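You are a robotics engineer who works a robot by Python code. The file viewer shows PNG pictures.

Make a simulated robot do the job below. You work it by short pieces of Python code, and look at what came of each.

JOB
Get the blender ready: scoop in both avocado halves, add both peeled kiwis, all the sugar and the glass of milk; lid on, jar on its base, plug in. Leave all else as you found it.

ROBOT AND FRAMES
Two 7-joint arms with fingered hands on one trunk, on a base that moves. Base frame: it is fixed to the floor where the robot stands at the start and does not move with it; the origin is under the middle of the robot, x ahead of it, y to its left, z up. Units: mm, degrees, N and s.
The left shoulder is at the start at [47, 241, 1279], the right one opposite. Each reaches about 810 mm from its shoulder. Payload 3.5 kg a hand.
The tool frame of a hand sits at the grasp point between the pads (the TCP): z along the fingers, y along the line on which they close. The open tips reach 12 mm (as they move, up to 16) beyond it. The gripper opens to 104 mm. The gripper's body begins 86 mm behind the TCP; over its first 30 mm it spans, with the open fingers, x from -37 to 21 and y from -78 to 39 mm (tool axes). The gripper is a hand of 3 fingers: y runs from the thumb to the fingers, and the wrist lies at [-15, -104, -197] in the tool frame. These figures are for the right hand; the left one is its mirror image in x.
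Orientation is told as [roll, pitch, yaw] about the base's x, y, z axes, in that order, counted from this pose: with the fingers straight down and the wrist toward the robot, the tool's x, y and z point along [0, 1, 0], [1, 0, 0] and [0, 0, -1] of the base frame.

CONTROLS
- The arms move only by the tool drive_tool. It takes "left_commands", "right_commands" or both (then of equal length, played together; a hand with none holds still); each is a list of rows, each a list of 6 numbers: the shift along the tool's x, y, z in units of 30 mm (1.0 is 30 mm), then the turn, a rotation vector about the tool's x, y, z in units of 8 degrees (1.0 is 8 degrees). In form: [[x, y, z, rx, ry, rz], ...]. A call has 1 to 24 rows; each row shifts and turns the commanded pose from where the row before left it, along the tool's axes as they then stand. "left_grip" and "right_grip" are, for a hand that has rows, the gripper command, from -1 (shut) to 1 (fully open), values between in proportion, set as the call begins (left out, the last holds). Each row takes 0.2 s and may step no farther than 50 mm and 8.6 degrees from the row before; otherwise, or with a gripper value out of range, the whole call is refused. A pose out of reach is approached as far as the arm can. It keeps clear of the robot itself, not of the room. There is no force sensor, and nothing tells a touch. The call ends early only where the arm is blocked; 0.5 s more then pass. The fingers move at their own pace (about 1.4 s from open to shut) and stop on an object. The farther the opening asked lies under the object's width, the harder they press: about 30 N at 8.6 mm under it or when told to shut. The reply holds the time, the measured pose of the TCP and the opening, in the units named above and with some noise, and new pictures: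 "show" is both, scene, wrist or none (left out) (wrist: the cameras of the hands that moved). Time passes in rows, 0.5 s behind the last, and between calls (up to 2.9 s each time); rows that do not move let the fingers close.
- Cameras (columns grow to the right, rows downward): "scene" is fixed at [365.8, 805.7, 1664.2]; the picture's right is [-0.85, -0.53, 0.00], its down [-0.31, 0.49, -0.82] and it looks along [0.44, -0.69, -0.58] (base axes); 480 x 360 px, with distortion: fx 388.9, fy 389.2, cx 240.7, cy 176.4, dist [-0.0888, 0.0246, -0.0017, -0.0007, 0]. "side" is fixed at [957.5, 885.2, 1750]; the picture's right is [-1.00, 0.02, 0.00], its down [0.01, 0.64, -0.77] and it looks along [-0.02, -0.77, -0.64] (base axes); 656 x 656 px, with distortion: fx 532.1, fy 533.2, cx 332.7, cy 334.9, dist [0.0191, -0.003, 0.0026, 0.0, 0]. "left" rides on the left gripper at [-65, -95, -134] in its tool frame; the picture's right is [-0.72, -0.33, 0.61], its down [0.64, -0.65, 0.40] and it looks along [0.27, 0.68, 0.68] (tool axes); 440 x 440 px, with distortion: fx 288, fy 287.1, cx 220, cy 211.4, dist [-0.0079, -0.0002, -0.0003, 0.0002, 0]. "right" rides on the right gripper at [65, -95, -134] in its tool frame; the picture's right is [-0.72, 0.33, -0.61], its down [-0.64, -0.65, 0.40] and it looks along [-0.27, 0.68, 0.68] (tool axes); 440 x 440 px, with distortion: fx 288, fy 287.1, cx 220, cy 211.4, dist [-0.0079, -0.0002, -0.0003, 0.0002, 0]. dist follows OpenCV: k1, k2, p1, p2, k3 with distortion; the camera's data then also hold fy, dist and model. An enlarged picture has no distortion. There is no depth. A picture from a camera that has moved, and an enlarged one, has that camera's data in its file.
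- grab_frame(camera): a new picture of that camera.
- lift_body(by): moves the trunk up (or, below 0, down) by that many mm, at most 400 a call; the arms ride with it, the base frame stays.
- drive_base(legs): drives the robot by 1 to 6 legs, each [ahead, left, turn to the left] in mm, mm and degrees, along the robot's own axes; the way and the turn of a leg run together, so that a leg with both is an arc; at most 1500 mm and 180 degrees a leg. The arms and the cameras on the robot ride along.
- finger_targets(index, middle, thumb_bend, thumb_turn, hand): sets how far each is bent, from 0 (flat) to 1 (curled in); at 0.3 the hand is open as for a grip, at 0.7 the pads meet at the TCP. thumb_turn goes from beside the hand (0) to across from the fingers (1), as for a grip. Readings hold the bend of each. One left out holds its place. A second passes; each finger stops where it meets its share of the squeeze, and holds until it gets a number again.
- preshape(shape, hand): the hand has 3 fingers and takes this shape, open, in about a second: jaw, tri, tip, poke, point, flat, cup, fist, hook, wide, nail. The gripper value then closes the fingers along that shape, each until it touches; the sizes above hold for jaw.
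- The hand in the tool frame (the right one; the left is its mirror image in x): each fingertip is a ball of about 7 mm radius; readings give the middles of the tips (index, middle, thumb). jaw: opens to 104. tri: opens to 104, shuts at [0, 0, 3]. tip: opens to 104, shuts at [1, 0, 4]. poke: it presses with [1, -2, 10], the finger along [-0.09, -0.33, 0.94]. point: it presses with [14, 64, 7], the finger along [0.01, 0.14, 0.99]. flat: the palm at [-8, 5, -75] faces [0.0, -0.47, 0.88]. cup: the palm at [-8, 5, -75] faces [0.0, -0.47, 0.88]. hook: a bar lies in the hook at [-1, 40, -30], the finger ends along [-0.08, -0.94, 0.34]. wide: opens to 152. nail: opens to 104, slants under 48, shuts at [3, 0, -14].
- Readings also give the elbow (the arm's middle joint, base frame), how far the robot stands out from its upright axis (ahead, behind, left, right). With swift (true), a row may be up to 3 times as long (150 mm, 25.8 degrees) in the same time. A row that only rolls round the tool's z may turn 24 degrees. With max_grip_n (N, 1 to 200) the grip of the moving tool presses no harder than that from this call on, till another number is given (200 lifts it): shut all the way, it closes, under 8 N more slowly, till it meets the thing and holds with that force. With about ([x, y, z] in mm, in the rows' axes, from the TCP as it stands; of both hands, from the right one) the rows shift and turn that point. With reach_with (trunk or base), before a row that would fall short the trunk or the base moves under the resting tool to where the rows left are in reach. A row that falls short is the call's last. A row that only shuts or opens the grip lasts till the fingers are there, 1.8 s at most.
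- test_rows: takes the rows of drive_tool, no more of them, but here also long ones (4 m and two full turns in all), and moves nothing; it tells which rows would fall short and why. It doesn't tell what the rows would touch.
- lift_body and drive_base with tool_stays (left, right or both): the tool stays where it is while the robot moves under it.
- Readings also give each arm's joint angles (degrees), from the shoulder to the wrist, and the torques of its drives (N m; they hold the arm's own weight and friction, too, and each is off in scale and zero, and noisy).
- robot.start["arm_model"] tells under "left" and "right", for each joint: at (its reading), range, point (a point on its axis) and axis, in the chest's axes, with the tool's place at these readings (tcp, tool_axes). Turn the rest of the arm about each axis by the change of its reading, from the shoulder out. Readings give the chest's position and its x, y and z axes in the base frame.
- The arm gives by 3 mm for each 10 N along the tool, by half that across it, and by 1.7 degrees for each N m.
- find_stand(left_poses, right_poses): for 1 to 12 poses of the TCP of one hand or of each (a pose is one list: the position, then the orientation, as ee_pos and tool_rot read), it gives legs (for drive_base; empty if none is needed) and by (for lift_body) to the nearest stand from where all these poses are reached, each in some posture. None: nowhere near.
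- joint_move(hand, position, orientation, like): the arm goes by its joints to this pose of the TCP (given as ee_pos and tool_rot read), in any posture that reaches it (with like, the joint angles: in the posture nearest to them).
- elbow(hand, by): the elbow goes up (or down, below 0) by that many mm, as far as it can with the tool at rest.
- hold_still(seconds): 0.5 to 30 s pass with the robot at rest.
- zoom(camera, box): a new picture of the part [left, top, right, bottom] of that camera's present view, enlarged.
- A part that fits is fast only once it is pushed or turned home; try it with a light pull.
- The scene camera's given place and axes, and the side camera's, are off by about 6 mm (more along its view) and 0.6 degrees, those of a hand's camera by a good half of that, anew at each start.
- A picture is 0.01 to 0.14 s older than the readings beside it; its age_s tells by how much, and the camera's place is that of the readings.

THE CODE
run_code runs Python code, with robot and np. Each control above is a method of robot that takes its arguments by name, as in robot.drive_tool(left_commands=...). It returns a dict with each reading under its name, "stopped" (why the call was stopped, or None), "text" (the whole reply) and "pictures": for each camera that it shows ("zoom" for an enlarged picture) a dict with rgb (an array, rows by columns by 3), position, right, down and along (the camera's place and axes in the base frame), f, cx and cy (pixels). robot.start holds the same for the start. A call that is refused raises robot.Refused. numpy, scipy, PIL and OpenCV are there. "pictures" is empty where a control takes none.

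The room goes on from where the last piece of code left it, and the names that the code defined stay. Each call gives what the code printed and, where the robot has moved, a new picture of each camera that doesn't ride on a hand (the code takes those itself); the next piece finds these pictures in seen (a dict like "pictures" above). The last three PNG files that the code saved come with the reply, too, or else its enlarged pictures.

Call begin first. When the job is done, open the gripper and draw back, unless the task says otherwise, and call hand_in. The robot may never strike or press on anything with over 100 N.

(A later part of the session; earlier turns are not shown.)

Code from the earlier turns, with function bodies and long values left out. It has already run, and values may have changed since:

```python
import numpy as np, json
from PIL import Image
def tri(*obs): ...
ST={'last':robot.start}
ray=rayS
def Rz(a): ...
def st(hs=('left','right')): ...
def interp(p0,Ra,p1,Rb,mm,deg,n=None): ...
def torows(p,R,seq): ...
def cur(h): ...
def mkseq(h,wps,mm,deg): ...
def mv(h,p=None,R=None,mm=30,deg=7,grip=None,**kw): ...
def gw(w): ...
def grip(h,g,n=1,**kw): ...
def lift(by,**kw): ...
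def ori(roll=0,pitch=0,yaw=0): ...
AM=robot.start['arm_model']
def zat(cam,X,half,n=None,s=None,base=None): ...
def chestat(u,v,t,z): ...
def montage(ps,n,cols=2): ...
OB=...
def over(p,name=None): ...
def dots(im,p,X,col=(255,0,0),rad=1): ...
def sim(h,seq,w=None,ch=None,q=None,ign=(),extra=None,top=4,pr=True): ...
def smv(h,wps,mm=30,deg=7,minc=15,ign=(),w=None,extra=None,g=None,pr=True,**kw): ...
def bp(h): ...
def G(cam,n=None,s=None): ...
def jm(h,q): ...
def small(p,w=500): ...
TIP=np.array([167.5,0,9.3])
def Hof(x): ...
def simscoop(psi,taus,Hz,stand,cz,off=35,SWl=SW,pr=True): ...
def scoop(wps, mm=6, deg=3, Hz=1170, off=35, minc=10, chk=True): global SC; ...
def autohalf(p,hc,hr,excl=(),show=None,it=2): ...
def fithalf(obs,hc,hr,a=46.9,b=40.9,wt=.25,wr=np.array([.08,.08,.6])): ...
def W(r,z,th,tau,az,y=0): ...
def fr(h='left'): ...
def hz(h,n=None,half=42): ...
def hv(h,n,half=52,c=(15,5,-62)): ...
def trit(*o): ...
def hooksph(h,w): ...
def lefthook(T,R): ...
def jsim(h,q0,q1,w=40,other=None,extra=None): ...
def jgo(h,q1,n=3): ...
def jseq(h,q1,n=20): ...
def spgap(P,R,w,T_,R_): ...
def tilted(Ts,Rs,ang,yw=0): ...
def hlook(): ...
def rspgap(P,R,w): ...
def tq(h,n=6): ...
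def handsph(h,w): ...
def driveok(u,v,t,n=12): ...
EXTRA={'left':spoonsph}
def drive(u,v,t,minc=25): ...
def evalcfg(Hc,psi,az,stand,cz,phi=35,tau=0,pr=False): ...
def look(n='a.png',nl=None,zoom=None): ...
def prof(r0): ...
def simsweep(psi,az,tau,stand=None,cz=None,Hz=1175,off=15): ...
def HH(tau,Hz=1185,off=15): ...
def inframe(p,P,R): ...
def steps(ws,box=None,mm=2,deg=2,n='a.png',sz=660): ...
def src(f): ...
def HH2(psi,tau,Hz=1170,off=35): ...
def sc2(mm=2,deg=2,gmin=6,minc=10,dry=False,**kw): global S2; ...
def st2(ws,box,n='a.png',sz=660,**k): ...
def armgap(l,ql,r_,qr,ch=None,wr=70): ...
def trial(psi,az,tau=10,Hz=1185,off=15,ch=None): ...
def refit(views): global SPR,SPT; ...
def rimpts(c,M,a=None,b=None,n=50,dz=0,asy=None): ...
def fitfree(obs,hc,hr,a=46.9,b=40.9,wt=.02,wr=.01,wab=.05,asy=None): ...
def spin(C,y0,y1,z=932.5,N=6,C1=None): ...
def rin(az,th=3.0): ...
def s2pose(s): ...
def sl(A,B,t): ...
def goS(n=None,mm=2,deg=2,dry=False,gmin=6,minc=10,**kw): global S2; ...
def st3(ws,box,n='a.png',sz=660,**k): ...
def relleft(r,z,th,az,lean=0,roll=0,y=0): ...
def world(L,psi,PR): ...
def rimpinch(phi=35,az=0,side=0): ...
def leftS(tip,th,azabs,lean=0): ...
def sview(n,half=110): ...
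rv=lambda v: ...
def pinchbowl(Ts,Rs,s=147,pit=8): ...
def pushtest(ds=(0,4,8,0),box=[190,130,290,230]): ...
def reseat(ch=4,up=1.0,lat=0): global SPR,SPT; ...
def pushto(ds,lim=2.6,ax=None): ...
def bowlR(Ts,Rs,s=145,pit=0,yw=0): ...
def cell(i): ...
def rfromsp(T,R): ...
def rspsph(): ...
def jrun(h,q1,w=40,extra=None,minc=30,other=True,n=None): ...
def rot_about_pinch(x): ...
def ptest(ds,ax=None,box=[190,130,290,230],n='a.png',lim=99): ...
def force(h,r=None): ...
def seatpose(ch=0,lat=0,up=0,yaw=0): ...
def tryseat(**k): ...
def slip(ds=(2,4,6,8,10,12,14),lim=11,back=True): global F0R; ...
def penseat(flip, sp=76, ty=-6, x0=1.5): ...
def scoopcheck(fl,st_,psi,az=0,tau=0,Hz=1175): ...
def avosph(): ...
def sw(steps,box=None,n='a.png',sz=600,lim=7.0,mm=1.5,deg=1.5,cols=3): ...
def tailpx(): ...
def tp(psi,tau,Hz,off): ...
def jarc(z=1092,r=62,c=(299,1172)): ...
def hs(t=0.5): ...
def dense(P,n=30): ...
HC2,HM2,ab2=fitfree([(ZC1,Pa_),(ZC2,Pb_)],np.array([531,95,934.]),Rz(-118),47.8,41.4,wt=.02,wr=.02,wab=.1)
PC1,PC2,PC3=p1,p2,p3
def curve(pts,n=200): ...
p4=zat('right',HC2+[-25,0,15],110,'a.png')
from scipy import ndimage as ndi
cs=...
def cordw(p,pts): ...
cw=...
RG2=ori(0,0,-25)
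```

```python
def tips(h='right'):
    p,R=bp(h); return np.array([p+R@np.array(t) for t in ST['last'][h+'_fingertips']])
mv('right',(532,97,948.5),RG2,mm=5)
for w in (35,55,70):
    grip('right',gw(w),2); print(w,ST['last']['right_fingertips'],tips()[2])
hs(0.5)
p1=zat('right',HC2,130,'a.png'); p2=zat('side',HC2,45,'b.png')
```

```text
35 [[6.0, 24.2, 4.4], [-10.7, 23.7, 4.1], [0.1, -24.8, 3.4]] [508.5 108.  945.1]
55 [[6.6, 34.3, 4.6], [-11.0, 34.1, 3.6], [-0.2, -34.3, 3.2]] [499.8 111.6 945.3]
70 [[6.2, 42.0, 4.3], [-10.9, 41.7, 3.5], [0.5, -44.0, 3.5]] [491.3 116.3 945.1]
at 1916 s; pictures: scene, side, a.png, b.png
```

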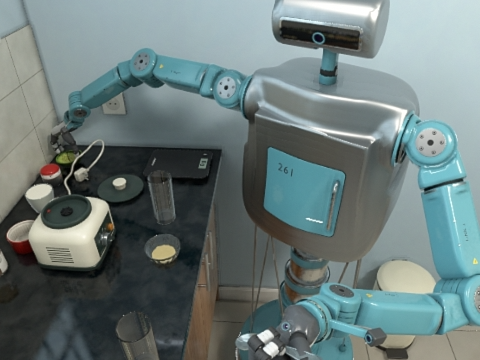

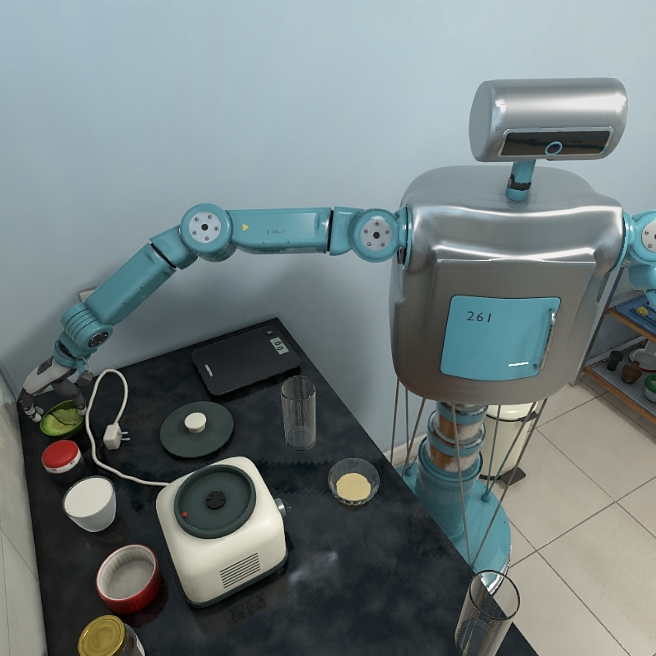

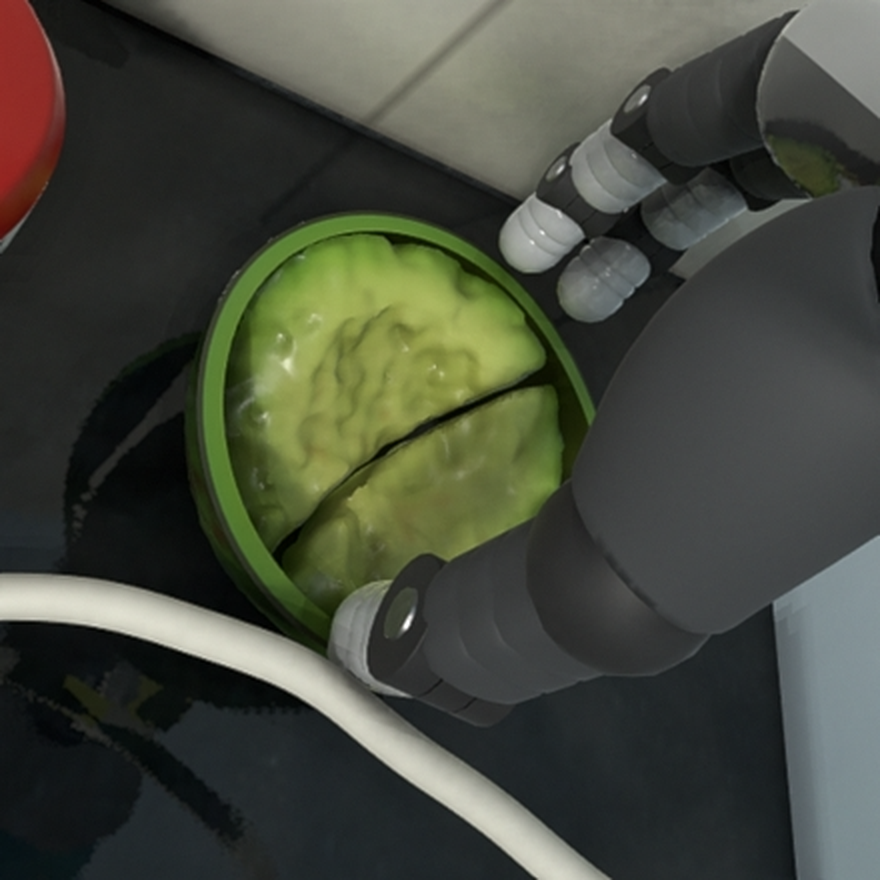

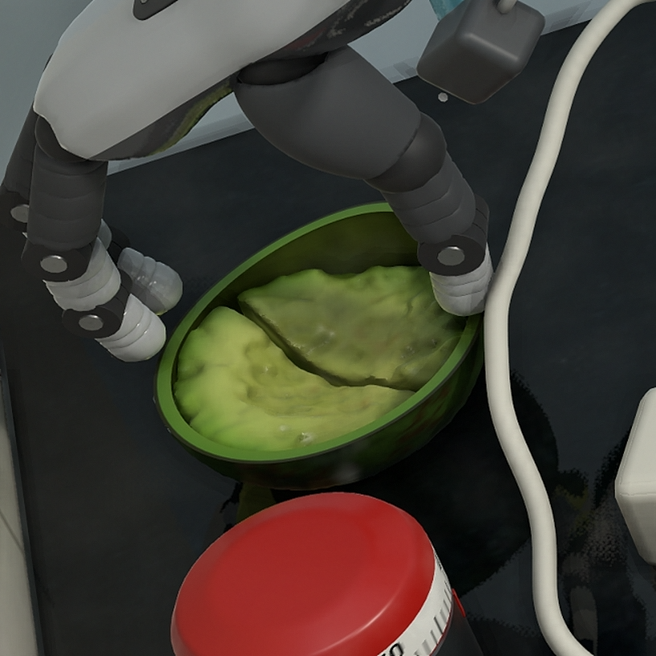

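```python
grip('right',gw(88),2); grip('right',1,2)
mv('right',(527.5,99.5,948),RG2,mm=3)
mv('right',(527.5,99.5,938),RG2,mm=4)
hs(0.5); print(tips())
p1=zat('right',HC2,150,'a.png'); p2=zat('side',HC2+[-30,0,0],60,'b.png')
```

```text
[[583.4  80.  936.7]
 [576.5  63.7 935.1]
 [478.6 123.8 937.6]]
at 1925 s; pictures: scene, side, a.png, b.png
```

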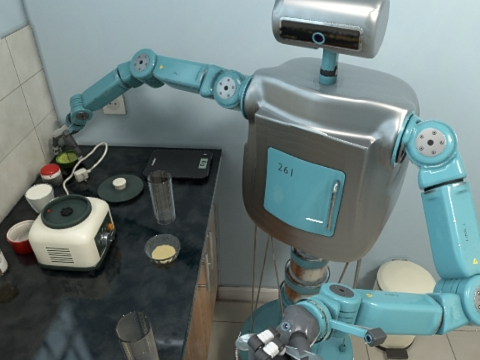

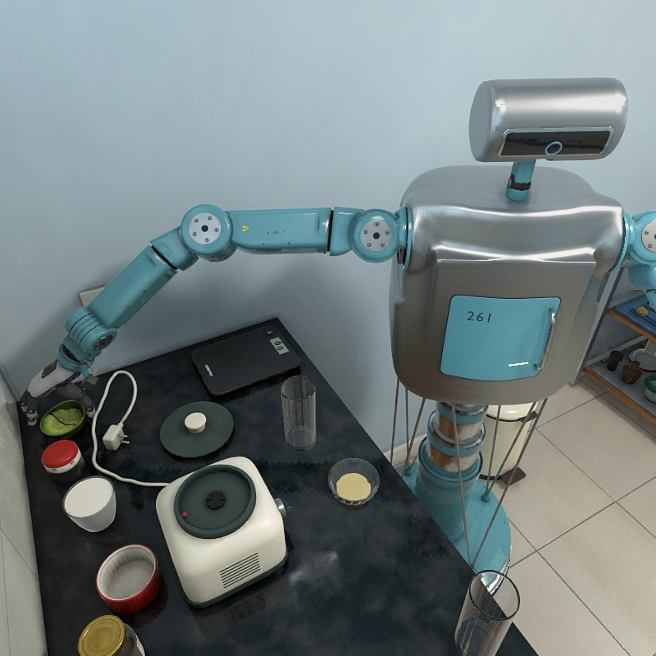

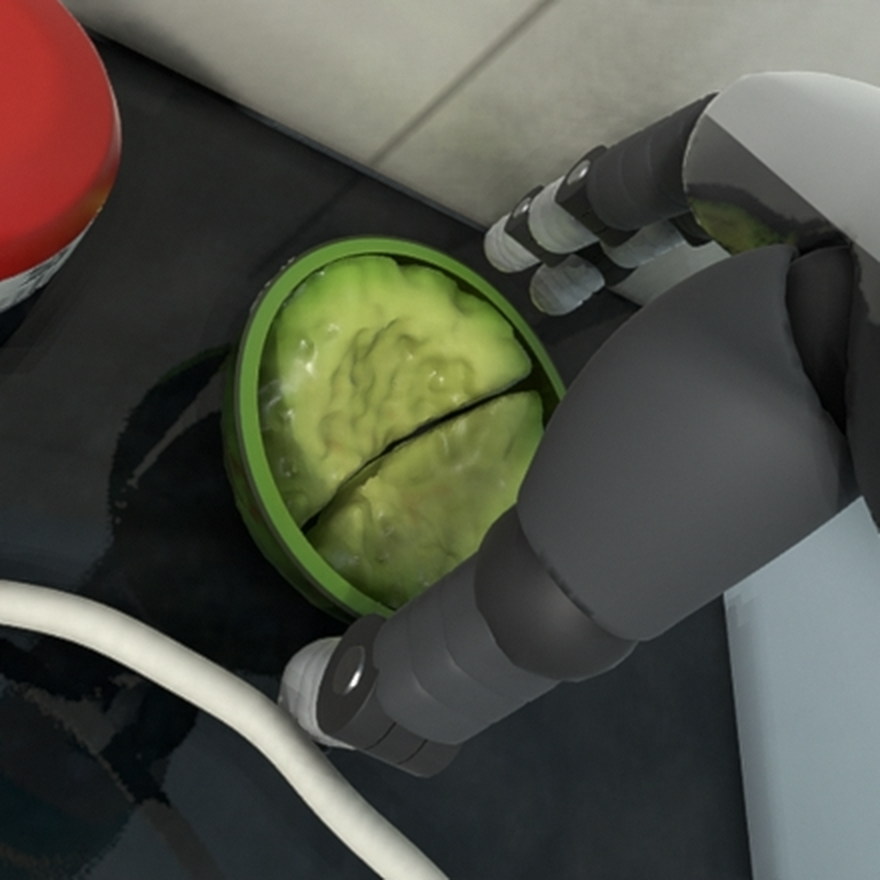

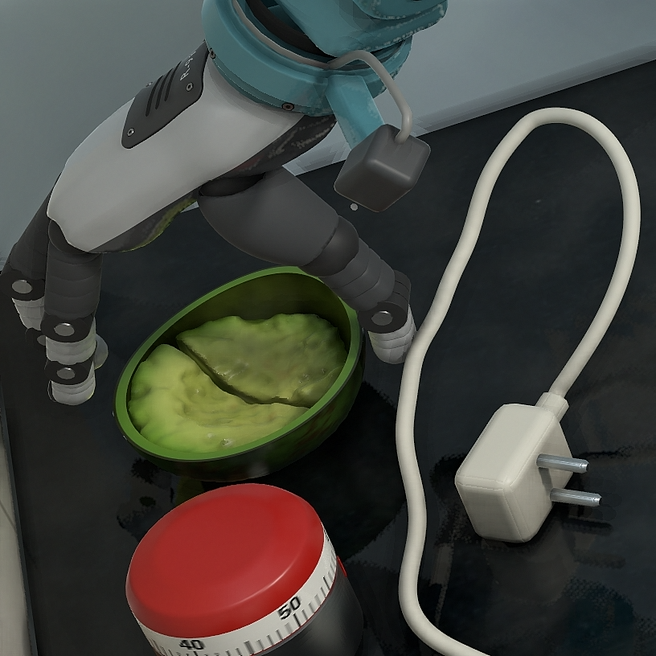

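```python
mv('right',(528,99,932),RG2,mm=3)
grip('right',gw(64),6,max_grip_n=6); hs(0.5); print(ST['last']['right_fingertips'],ST['last']['right_gripper_width'])
p1=zat('right',HC2,150); p2=zat('side',HC2,45)
mv('right',(533,99,952),RG2,mm=4); hs(0.5); print(ST['last']['right_fingertips'],ST['last']['right_gripper_width'])
p3=zat('right',HC2+[5,0,20],150); p4=zat('side',HC2+[0,0,15],45)
montage([small(x) for x in (p1,p2,p3,p4)],'a.png')
```

```text
[[5.9, 43.7, 4.6], [-11.2, 44.4, 4.0], [0.1, -43.9, 2.8]] 75.1
[[5.9, 43.7, 4.6], [-11.2, 44.4, 4.0], [0.1, -43.9, 2.8]] 75.0
at 1933 s; pictures: scene, side, a.png
```

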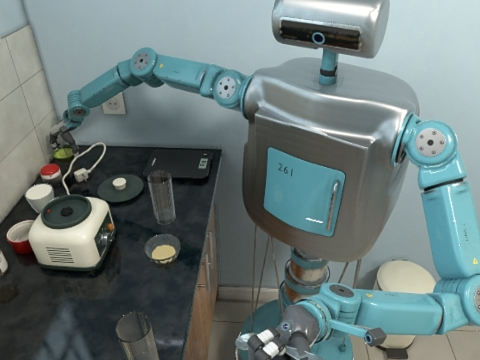

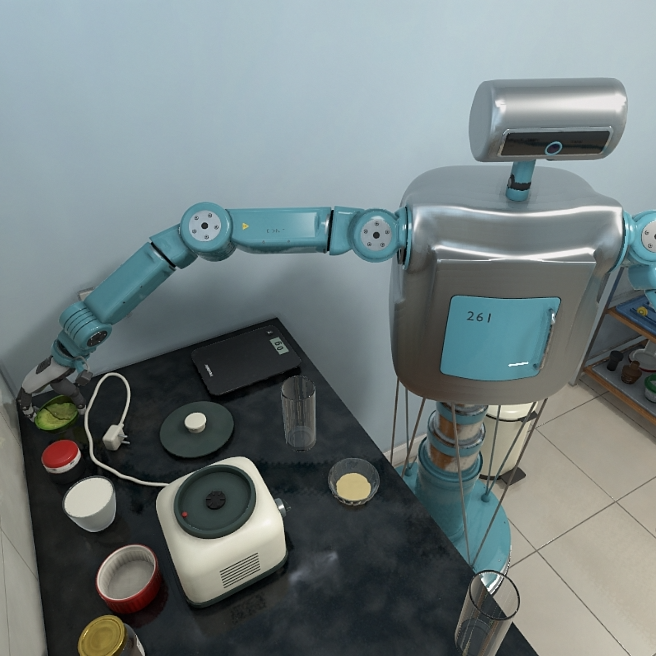

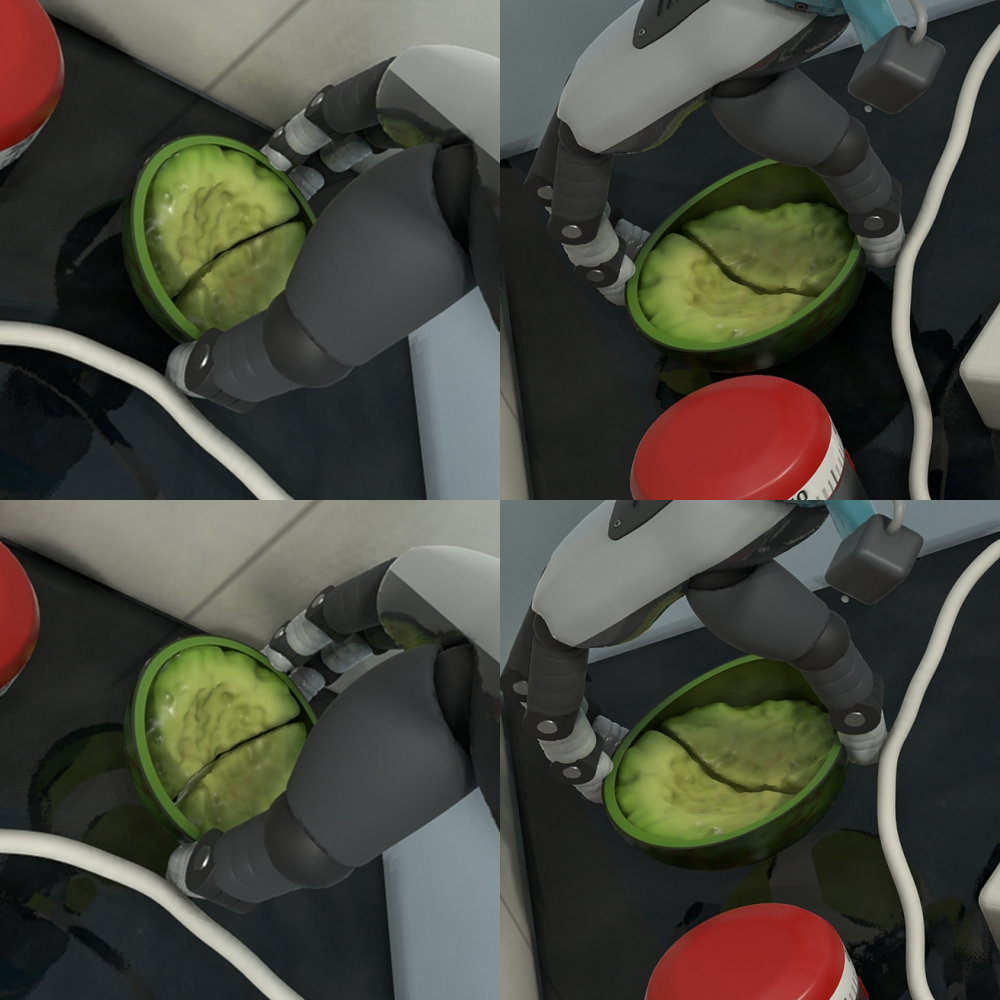

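```python
mv('right',(541,99,975),RG2,mm=5); hs(0.5)
p3=zat('side',HC2+[0,0,40],60)
smv('right',[((541,102,1020),RG2)],mm=7,deg=5,minc=10,ign=('avo2',)); hs(0.5)
print(ST['last']['right_fingertips'],ST['last']['right_gripper_width'])
p4=zat('side',HC2+[-20,0,50],70); p1=G('right')
montage([small(x) for x in (p3,p4,p1)],'a.png')
```

```text
right ikerr 0.1 q [ 37.7 100.7 -67.4  52.3  92.2 -39.9  45.3] elb [ 172.3  138.9 1299. ] [('back', (15, 6, 13)), ('socket', (63, 0, 38)), ('counter', (69, 0, 9)), ('timer', (70, 0, 32))]
[[5.9, 43.7, 4.6], [-11.2, 44.4, 4.0], [0.1, -43.9, 2.8]] 75.0
at 1937 s; pictures: scene, side, a.png
```

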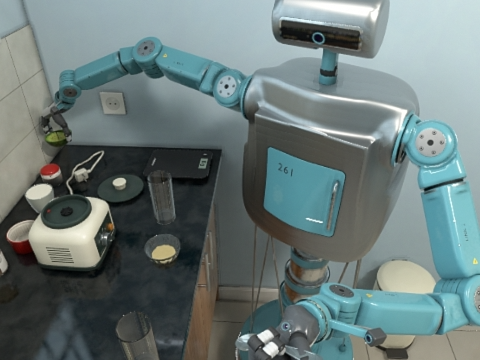

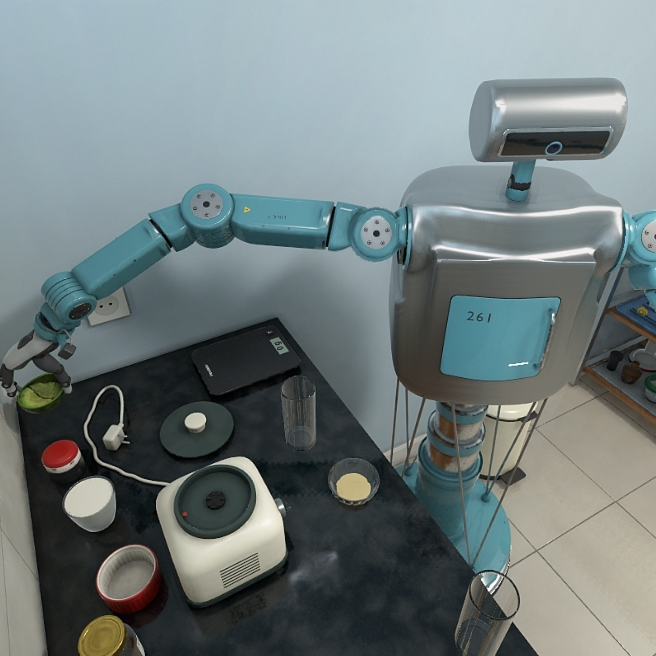

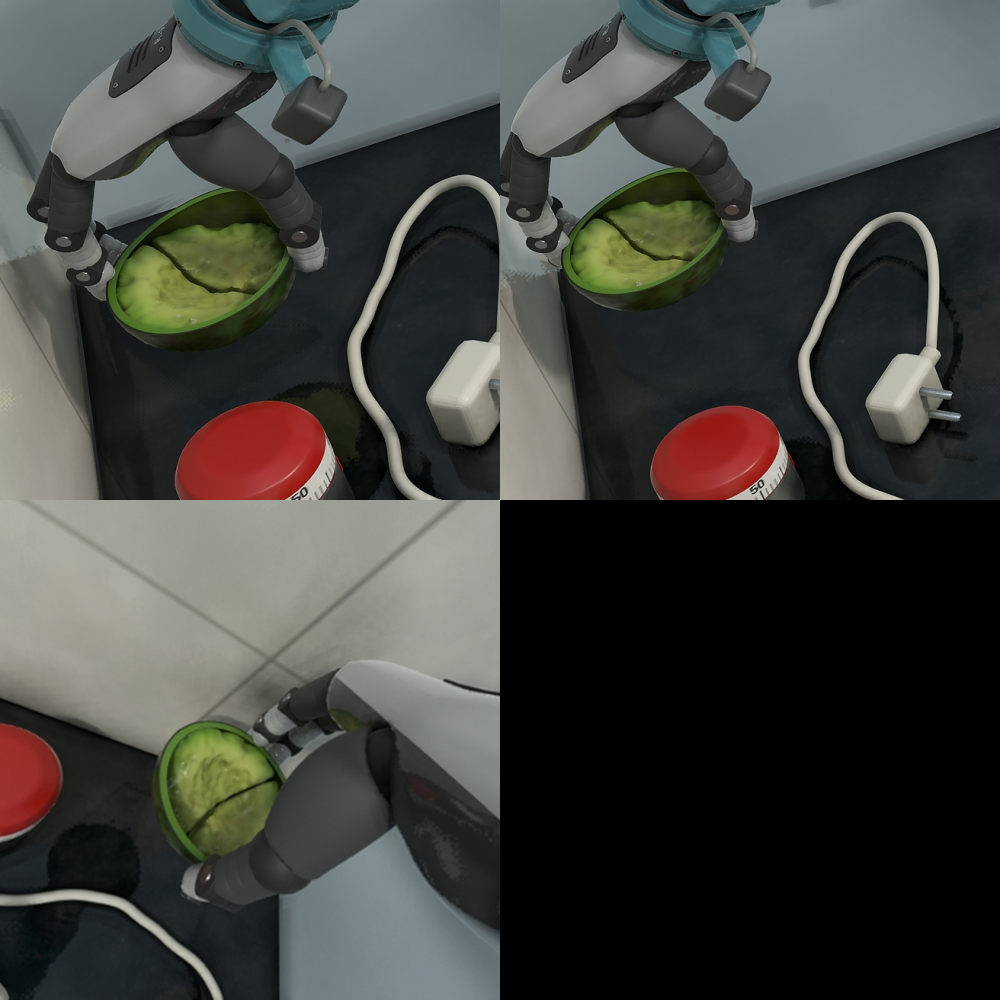

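```python
AVX=np.array([[0,0,8,36.],[18,0,8,30],[-18,0,8,30],[30,0,2,20],[-30,0,2,20]])
OB['avo2_']=OB.pop('avo2'); AV2=OB.pop('avo2_')
wps=[((500,130,1100),ori(0,0,-22)),((440,280,1130),ori(0,0,0)),((360,520,1130),ori(0,0,45)),((290,730,1110),ori(0,0,90)),((276,780,1000),ori(0,0,105)),((274,788,934),ori(0,0,105))]
seq=mkseq('right',wps,20,5)
for k in (10,20,30,40,50,len(seq)): sim('right',seq[:k],w=75,extra=AVX,ign=('counter',))
print(len(seq)); print(cur('left')[0])
```

```text
right ikerr 0.0 q [ 37.5 122.  -58.1  91.3  85.7 -44.9  56. ] elb [ 114.   111.3 1392.9] [('back', (23, 0, 13)), ('side', (61, 9, 54)), ('timer', (62, 0, 42)), ('socket', (79, 0, 36))]
right ikerr 0.0 q [ 33.6 116.1 -38.7 107.8  82.2 -48.9  48.8] elb [ 136.8  127.  1380.8] [('back', (23, 0, 13)), ('seat', (60, 19, 42)), ('side', (61, 10, 54)), ('timer', (62, 0, 42))]
right ikerr 0.1 q [-20.5 110.6  20.5 102.8  91.4 -45.8  26.2] elb [ 199.1  218.  1361.2] [('back', (23, 0, 13)), ('seat', (41, 29, 41)), ('side', (61, 10, 54)), ('timer', (62, 0, 42))]
right ikerr 0.1 q [-60.2 133.9  51.4  74.8 127.3 -41.3 -24.6] elb [ 213.8  375.3 1347.3] [('back', (23, 0, 13)), ('seat', (41, 29, 41)), ('side', (61, 10, 54)), ('timer', (62, 0, 42))]
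right ikerr 86.0 q [-63.  144.   29.4  80.6 161.  -17.6 -59. ] elb [ 201.8  421.5 1340.7] [('back', (23, 0, 13)), ('seat', (41, 29, 41)), ('side', (61, 10, 54)), ('timer', (62, 0, 42))]
right ikerr 86.0 q [-63.  144.   29.4  80.6 161.  -17.6 -59. ] elb [ 201.8  421.5 1340.7] [('back', (23, 0, 13)), ('seat', (41, 29, 41)), ('side', (61, 10, 54)), ('timer', (62, 0, 42))]
50
[-103.3  995.3 1259.6]
at 1937 s; pictures: none, as the robot has not moved
```

```python
i=0
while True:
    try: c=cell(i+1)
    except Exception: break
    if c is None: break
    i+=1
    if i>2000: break
print(i)
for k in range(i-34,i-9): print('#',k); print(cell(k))
```

```text
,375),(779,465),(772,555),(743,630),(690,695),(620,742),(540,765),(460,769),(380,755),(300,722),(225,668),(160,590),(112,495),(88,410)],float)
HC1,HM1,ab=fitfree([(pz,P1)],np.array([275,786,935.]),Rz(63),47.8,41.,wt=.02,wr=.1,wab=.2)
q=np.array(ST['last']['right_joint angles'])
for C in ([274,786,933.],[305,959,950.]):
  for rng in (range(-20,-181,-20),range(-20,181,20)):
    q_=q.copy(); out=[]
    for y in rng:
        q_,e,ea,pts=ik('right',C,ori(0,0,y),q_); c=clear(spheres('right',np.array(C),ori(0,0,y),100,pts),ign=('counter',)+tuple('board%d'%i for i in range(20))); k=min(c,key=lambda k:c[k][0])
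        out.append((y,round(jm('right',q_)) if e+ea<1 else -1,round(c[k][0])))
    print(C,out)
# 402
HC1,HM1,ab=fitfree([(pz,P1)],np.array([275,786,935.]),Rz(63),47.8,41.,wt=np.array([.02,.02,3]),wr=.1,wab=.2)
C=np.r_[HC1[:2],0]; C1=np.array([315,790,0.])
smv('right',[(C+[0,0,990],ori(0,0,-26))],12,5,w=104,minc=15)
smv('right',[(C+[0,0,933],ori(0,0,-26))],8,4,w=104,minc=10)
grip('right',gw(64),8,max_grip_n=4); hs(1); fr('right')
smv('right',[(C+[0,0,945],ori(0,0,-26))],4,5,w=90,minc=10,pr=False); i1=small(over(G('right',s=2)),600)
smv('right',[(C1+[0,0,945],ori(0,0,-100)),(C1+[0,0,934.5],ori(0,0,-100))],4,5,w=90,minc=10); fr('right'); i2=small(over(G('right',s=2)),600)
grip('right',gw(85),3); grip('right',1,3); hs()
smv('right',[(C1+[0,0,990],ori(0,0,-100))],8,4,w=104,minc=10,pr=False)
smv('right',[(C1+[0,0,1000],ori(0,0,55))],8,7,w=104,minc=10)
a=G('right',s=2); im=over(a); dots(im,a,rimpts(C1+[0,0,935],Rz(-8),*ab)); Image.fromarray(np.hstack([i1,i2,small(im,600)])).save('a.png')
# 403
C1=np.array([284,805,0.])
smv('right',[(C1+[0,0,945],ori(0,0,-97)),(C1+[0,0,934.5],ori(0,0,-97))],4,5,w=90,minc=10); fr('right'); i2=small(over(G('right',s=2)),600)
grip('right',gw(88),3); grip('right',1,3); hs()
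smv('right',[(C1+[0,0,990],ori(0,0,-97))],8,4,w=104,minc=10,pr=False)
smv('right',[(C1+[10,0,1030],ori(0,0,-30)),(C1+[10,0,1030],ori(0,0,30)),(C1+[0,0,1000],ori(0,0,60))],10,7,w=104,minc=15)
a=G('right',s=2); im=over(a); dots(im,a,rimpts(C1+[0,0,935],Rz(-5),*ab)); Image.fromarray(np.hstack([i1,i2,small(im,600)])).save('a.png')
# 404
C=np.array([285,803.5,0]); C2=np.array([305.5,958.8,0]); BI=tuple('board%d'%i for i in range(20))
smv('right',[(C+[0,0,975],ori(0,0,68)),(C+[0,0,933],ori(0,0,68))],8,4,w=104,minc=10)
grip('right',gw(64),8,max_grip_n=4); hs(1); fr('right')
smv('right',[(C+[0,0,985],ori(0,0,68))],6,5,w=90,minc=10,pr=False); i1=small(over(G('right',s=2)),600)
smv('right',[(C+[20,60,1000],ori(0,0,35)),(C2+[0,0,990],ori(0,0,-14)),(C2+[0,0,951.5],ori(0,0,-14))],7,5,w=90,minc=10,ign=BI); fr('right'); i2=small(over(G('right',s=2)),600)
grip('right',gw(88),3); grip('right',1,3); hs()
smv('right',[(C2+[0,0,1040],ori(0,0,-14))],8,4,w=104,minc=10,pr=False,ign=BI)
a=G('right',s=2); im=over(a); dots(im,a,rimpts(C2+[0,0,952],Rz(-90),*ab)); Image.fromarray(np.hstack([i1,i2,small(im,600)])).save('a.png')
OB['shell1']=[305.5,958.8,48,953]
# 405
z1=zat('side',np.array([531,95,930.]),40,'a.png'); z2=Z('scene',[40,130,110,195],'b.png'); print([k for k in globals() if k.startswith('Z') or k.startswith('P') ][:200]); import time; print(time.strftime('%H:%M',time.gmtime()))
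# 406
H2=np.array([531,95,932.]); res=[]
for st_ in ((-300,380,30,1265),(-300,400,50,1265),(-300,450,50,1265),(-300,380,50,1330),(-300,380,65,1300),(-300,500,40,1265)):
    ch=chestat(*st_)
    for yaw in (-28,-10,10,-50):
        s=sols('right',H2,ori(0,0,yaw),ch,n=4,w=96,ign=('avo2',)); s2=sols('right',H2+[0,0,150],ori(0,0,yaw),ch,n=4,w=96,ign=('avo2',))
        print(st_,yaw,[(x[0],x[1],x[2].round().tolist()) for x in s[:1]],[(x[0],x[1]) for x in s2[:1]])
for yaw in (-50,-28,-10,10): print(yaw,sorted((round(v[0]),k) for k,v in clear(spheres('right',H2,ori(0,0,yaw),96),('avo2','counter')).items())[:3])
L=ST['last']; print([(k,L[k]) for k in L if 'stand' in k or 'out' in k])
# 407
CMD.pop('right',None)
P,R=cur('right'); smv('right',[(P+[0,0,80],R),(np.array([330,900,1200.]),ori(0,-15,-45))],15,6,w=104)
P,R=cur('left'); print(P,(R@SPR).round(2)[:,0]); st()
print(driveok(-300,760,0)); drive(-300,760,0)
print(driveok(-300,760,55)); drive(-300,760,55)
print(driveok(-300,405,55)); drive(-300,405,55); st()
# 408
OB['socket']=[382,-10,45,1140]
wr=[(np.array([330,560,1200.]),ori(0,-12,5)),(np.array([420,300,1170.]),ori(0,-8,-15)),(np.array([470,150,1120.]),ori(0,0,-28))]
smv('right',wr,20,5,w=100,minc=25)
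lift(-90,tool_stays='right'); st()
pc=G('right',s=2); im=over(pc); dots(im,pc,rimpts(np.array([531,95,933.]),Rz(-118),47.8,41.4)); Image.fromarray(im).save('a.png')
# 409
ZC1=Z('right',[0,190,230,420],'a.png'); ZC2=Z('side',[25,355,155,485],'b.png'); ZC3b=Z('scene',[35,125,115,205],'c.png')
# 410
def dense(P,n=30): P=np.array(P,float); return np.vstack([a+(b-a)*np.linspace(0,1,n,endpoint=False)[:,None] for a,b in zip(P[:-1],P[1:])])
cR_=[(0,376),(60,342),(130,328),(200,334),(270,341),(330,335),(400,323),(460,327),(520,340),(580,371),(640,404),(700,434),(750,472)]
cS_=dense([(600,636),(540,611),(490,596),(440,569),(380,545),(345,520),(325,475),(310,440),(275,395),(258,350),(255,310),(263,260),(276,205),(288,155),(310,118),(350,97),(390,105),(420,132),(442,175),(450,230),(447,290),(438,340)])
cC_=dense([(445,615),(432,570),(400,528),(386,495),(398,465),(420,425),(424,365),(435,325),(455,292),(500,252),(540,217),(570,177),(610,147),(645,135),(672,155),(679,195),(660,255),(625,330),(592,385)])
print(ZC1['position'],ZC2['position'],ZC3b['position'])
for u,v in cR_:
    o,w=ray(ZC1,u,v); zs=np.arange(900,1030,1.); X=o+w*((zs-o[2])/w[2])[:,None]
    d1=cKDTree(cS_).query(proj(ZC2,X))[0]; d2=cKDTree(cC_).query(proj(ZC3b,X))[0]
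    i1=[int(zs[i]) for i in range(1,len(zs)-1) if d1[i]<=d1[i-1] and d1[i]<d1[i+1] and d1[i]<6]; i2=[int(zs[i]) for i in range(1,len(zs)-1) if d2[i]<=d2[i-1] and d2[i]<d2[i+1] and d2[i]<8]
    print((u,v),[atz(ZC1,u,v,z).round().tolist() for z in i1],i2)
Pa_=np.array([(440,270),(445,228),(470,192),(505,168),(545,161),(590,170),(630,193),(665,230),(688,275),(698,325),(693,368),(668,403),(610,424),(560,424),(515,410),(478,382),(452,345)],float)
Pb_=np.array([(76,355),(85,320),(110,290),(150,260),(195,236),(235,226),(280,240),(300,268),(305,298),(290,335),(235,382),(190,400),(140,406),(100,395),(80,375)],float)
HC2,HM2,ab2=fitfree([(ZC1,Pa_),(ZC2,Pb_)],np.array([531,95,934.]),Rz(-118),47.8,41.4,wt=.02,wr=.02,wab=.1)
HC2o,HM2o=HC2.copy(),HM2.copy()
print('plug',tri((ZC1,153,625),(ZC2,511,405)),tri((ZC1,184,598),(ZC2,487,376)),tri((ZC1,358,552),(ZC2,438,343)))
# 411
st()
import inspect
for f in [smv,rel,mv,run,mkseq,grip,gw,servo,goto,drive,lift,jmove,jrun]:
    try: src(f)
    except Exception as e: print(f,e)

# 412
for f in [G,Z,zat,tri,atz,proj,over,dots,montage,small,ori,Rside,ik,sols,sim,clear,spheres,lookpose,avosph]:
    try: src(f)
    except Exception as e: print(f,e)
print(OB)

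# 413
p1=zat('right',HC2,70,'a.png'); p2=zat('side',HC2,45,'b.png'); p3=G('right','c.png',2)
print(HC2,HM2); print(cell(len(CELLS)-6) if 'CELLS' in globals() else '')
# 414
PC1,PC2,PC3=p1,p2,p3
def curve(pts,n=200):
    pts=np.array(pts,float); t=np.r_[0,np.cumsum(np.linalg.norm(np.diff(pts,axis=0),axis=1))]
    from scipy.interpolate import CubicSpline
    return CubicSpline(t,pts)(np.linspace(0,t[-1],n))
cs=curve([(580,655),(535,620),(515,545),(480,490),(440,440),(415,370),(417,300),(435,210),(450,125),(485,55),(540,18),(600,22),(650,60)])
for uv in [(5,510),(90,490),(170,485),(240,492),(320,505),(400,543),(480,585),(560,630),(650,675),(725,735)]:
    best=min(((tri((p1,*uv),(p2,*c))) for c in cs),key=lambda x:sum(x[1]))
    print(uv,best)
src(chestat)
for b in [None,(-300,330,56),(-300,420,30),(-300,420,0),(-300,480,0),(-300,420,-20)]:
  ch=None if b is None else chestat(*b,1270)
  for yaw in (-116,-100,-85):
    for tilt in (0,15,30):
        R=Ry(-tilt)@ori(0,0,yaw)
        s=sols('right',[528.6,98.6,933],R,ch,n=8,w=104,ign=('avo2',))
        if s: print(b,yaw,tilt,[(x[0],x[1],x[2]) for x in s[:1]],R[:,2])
at 1937 s; pictures: none, as the robot has not moved
```

```python
EXTRA['right']=lambda: AVX
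smv('right',[((500,135,1090),ori(0,0,-25)),((460,220,1130),ori(0,0,-20))],mm=14,deg=4,w=75,extra=AVX,minc=15)
lift(90,tool_stays='right'); st()
smv('right',[((420,330,1170),ori(0,0,-5)),((330,540,1190),ori(0,0,30))],mm=16,deg=4,w=75,extra=AVX,minc=25)
print(ST['last']['right_fingertips']); st(['right']); print(driveok(-300,700,55)); p1=G('right','a.png',1)
```

```text
right ikerr 0.3 q [ 33.8 122.7 -52.5  93.6  81.9 -53.   70. ] elb [ 116.1  119.4 1402.2] [('back', (21, 0, 13)), ('timer', (58, 0, 42)), ('side', (67, 9, 54)), ('socket', (79, 0, 36))]
t 1942.3 base [-296.7  403.7   55.8] chest [-290.   420.4 1358.9] trunk [-455.0, 299.0]
left [-104.   995.  1348.9] rpy [-179.6   27.6   38.8] w 39.9 fingers q [ 35.1  29.7 -37.1 103.6 -62.  -23.2 -83.5] elb [-494.3  786.4 1143. ]
right [ 462.1  220.4 1129.9] rpy [ -0.1   0.1 -19.9] w 75.0 jaw q [ 29.4 112.5 -58.1  92.2  69.3 -48.1  81.3] elb [ 142.8  113.2 1444.3]
right ikerr 0.0 q [ 40.4  70.  -21.9 112.2  51.5 -89.6  50.3] elb [ 201.9  217.8 1285.8] [('side', (65, 0, 54)), ('seat', (96, 14, 41)), ('back', (104, 0, 13)), ('base', (122, 11, 41))]
[[5.9, 43.7, 4.6], [-11.2, 44.4, 4.0], [0.1, -43.9, 2.8]]
t 1947.4 base [-296.7  403.6   55.8] chest [-290.1  420.4 1358.9] trunk [-455.0, 299.0]
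right [ 329.2  540.1 1191. ] rpy [ 0.2  0.  29.9] w 75.0 jaw q [ 41.   70.4 -22.8 112.1  51.9 -89.2  50.9] elb [ 201.8  215.3 1290.3]
(106, 'seat')
at 1947 s; pictures: scene, side, a.png
```

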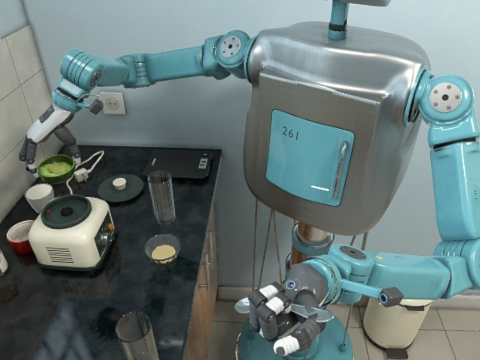

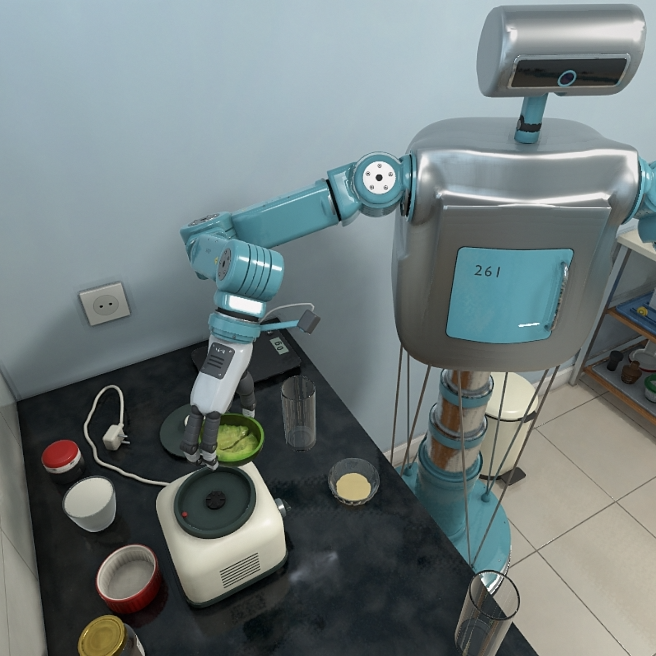

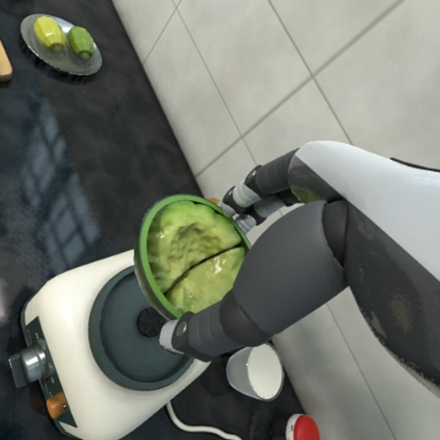

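```python
p1=zat('side',np.array([530,344,950.]),40); p2=zat('right',np.array([530,344,950.]),45)
montage([small(p1,600),small(p2,600)],'a.png')
q=np.array(ST['last']['right_joint angles'])
for b in ((-300,650,55),(-300,720,55),(-300,600,55)):
    ch=chestat(*b,1360); P,R=cur('right'); P=P+[0,b[1]-404,0]
    sq=interp(P,R,np.array([280,785,1100.]),ori(0,0,85),20,5)+interp(np.array([280,785,1100.]),ori(0,0,85),np.array([274,788,934.]),ori(0,0,100),20,5)
    sim('right',sq,w=75,ch=ch,extra=AVX,ign=('counter',))
```

```text
right ikerr 0.0 q [ 19.2  58.6 -29.4  82.6  88.7 -50.  -49.3] elb [ 164.5  458.1 1204.3] [('shell1', (61, 19, 13)), ('board5', (75, 19, 16)), ('board10', (85, 19, 16)), ('glassA', (88, 19, 42))]
right ikerr 0.1 q [ 15.6  75.1 -42.5  88.1 111.3 -36.  -61.1] elb [ 177.1  482.5 1270.4] [('shell1', (61, 19, 13)), ('board5', (75, 19, 16)), ('board10', (85, 19, 16)), ('glassA', (88, 19, 42))]
right ikerr 0.0 q [ 28.2  50.8 -32.6  76.4  82.5 -53.5 -46.8] elb [ 164.4  453.4 1187.1] [('shell1', (61, 19, 13)), ('glassB', (71, 19, 54)), ('board5', (75, 19, 16)), ('board10', (85, 19, 16))]
at 1947 s; pictures: a.png
```

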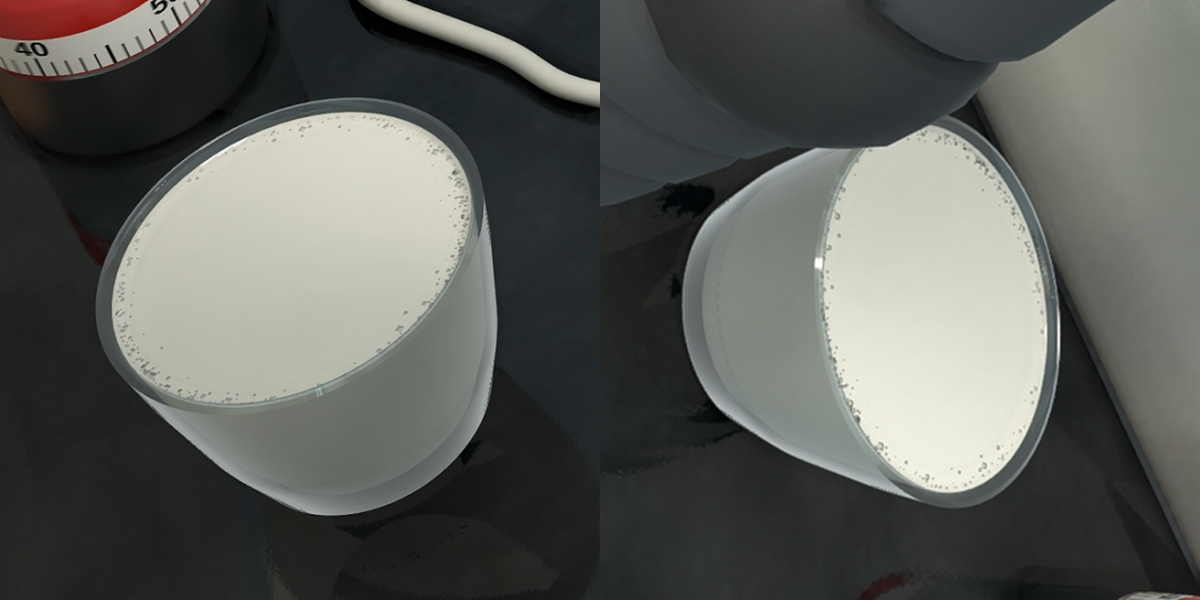

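```python
drive(-300,650,55.8); st()
print(ST['last']['right_fingertips'])
smv('right',[((282,785,1100),ori(0,0,85)),((274,788,990),ori(0,0,112))],mm=14,deg=4,w=75,extra=AVX,minc=25)
p1=G('right','a.png',2)
```

```text
drive clearance (106, 'seat')
t 1949.5 base [-299.3  655.1   55.6] chest [-292.2  666.4 1358.9] trunk [-454.0, 300.0]
left [-107.  1242.2 1348.3] rpy [-179.5   27.6   38.9] w 39.9 fingers q [ 35.2  29.7 -37.1 103.6 -62.  -23.2 -83.5] elb [-496.4 1032.6 1146. ]
right [ 326.8  787.5 1189.2] rpy [ 0.2  0.  30. ] w 75.0 jaw q [ 41.   70.5 -22.8 112.1  51.9 -89.1  50.9] elb [ 202.2  464.4 1289.9]
[[5.9, 43.7, 4.6], [-11.2, 44.4, 4.0], [0.1, -43.9, 2.8]]
right ikerr 0.0 q [ 23.1  62.7 -27.1  84.5  96.1 -61.8 -58.7] elb [ 177.7  463.4 1227.4] [('counter', (45, 21, 41)), ('shell1', (82, 21, 16)), ('glassA', (91, 21, 42)), ('board5', (103, 21, 19))]
at 1955 s; pictures: scene, side, a.png
```

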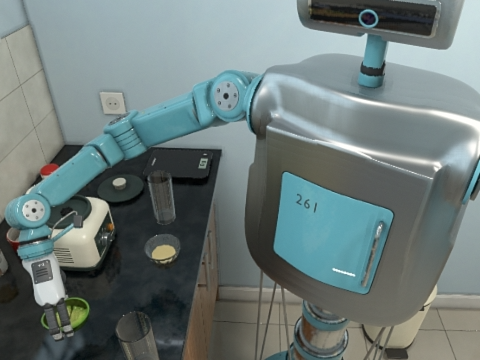

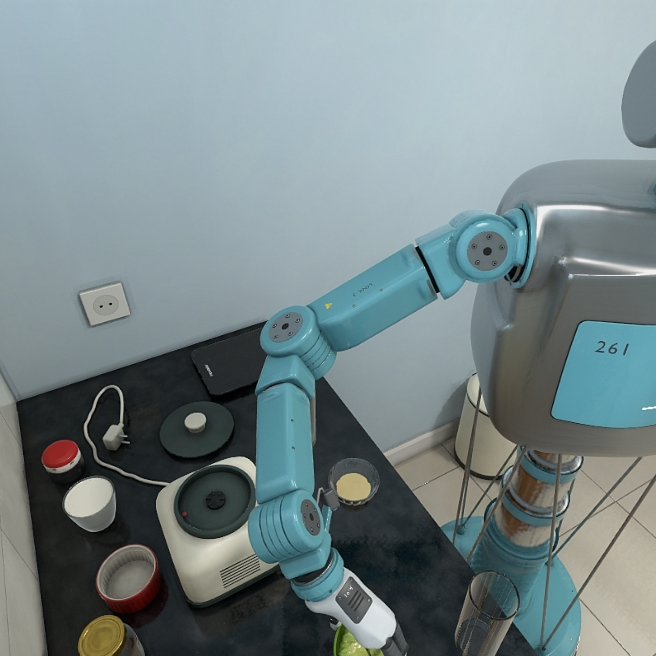

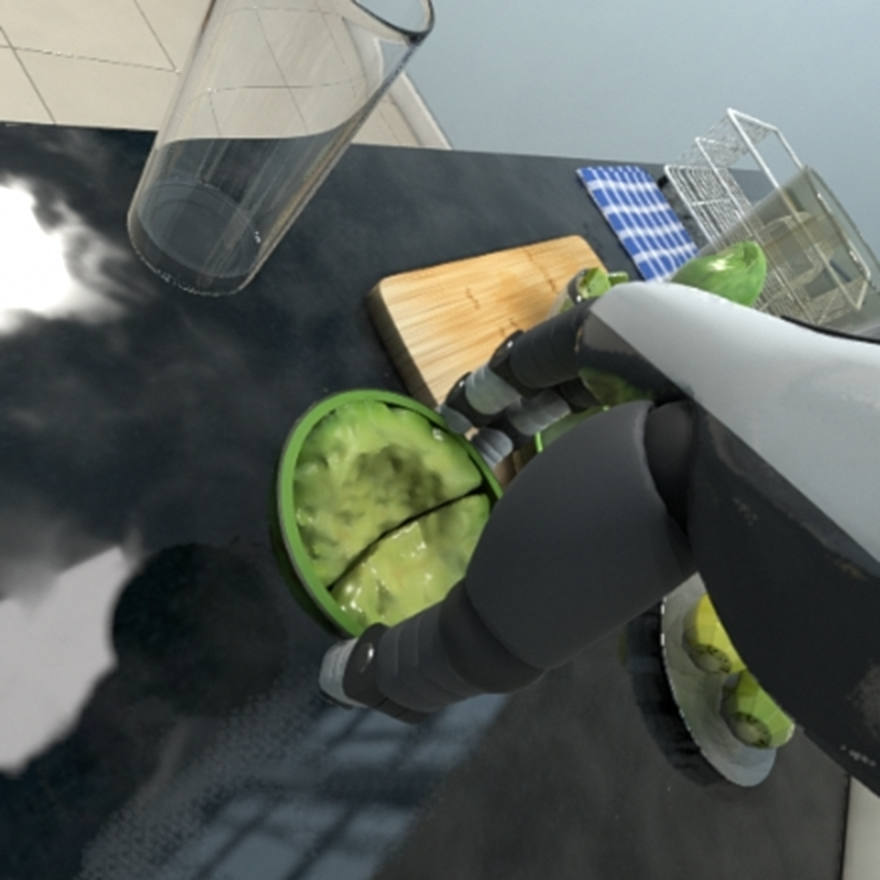

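```python
print(AM['right']['range'])
for y in (125,135,145,156):
    sq=mkseq('right',[((274,788,975),ori(0,0,y)),((274,788,933),ori(0,0,y))],10,4)
    e,b,q=sim('right',sq,w=100,ign=('counter',)); print(y,jm('right',q))
    p,R=cur('right'); print(robot.test_rows(right_commands=torows(p,R,sq[:24]))['text'][:200])
```

```text
[[-66.0, 170.0], [-23.0, 147.0], [-147.0, 147.0], [2.0, 144.0], [-164.0, 164.0], [-115.0, 115.0], [-172.0, 172.0]]
right ikerr 0.2 q [ 28.   53.1 -30.   68.4  95.9 -69.8 -80.5] elb [ 169.6  503.8 1195.8] [('shell1', (69, 8, 14)), ('base', (71, 8, 39)), ('board5', (71, 8, 16)), ('glassA', (79, 3, 9))]
125 45.24127000217288
every row is in reach
right fingertips at the last pose, as now bent (base frame): [[867.0, 610.0, 931.0], [874.0, 625.0, 931.0], [950.0, 580.0, 932.0]]
right ikerr 0.2 q [ 33.2  50.4 -32.2  61.9  95.6 -77.4 -90.7] elb [ 172.6  525.9 1195.9] [('base', (67, 10, 39)), ('glassA', (74, 10, 9)), ('shell1', (75, 0, 19)), ('board5', (78, 10, 16))]
135 37.60089284751838
every row is in reach
right fingertips at the last pose, as now bent (base frame): [[866.0, 602.0, 931.0], [870.0, 619.0, 931.0], [953.0, 587.0, 932.0]]
right ikerr 0.2 q [  38.5   47.5  -34.9   55.3   94.3  -84.4 -100.7] elb [ 174.9  549.4 1198.3] [('base', (67, 13, 39)), ('glassA', (70, 13, 13)), ('shell1', (75, 0, 19)), ('board0', (85, 13, 16))]
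145 30.595510432714462
every row is in reach
right fingertips at the last pose, as now bent (base frame): [[866.0, 594.0, 930.0], [867.0, 611.0, 930.0], [954.0, 595.0, 931.0]]
right ikerr 0.3 q [  44.2   44.1  -38.3   47.9   91.8  -91.2 -111.7] elb [ 176.2  576.3 1203.2] [('glassA', (63, 10, 13)), ('base', (71, 15, 39)), ('shell1', (75, 0, 19)), ('board0', (92, 15, 16))]
156 23.845837017523323
every row is in reach
right fingertips at the last pose, as now bent (base frame): [[867.0, 586.0, 930.0], [865.0, 603.0, 930.0], [953.0, 603.0, 931.0]]
at 1955 s; pictures: scene, side
```

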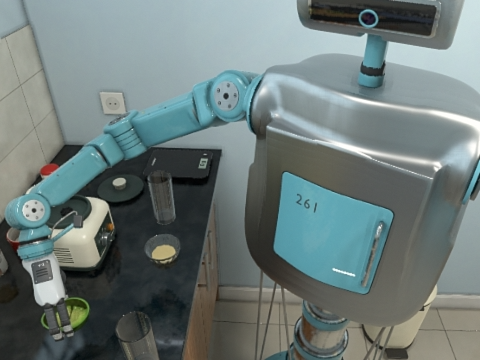

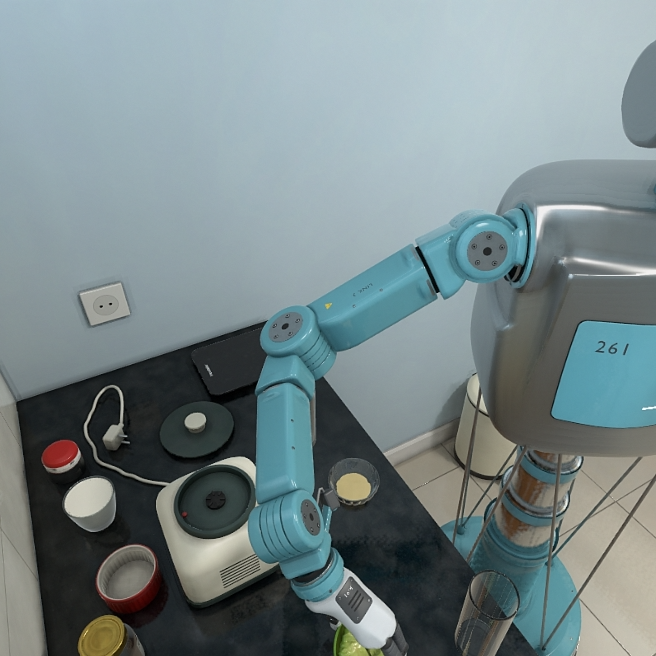

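```python
RS_=ori(0,0,156.5)
smv('right',[((274,788,975),RS_),((274,788,942),RS_)],mm=8,deg=4,w=75,extra=AVX,minc=25,ign=('counter',))
hs(0.5); F0=force('right')
for z in (937,934,932.5):
    mv('right',(274,788,z),RS_); print(z,bp('right')[0],force('right')-F0)
grip('right',gw(88),3); grip('right',1,3); hs()
i1=G('right',s=2)
smv('right',[((274,788,1010),RS_)],mm=8,w=104,minc=10)
p1=G('right',s=2); im=over(p1); dots(im,p1,rimpts(np.array([274,788,934.]),Rz(66),48,42)); Image.fromarray(np.hstack([small(over(i1),600),small(im,600)])).save('a.png'); PH1=zat('right',np.array([274,788,934.]),80,'b.png')
```

```text
right ikerr 0.2 q [  44.3   44.9  -38.2   49.7   92.1  -92.1 -110.7] elb [ 178.1  573.2 1205.8] [('glassA', (69, 11, 13)), ('shell1', (77, 16, 45)), ('base', (78, 16, 39)), ('board5', (87, 16, 43))]
937 [273.1 788.4 939. ] [ 0.5  0.3 -0.1]
934 [274.4 789.4 936.4] [ 0.   0.4 -1.3]
  dev right [-1.7  1.2  2.3] 0.2
932.5 [273.1 789.1 934.9] [-0.3  0.2 -1.4]
  dev right [-1.7  1.2  2.3] 0.2
  dev right [-1.7  1.1  2.3] 0.2
right ikerr 0.2 q [  45.1   50.3  -34.5   61.8   94.4  -97.7 -100.9] elb [ 189.3  551.9 1224.2] [('counter', (28, 0, 9)), ('glassA', (62, 0, 13)), ('base', (77, 0, 39)), ('board0', (94, 0, 16))]
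at 1970 s; pictures: scene, side, a.png, b.png
```

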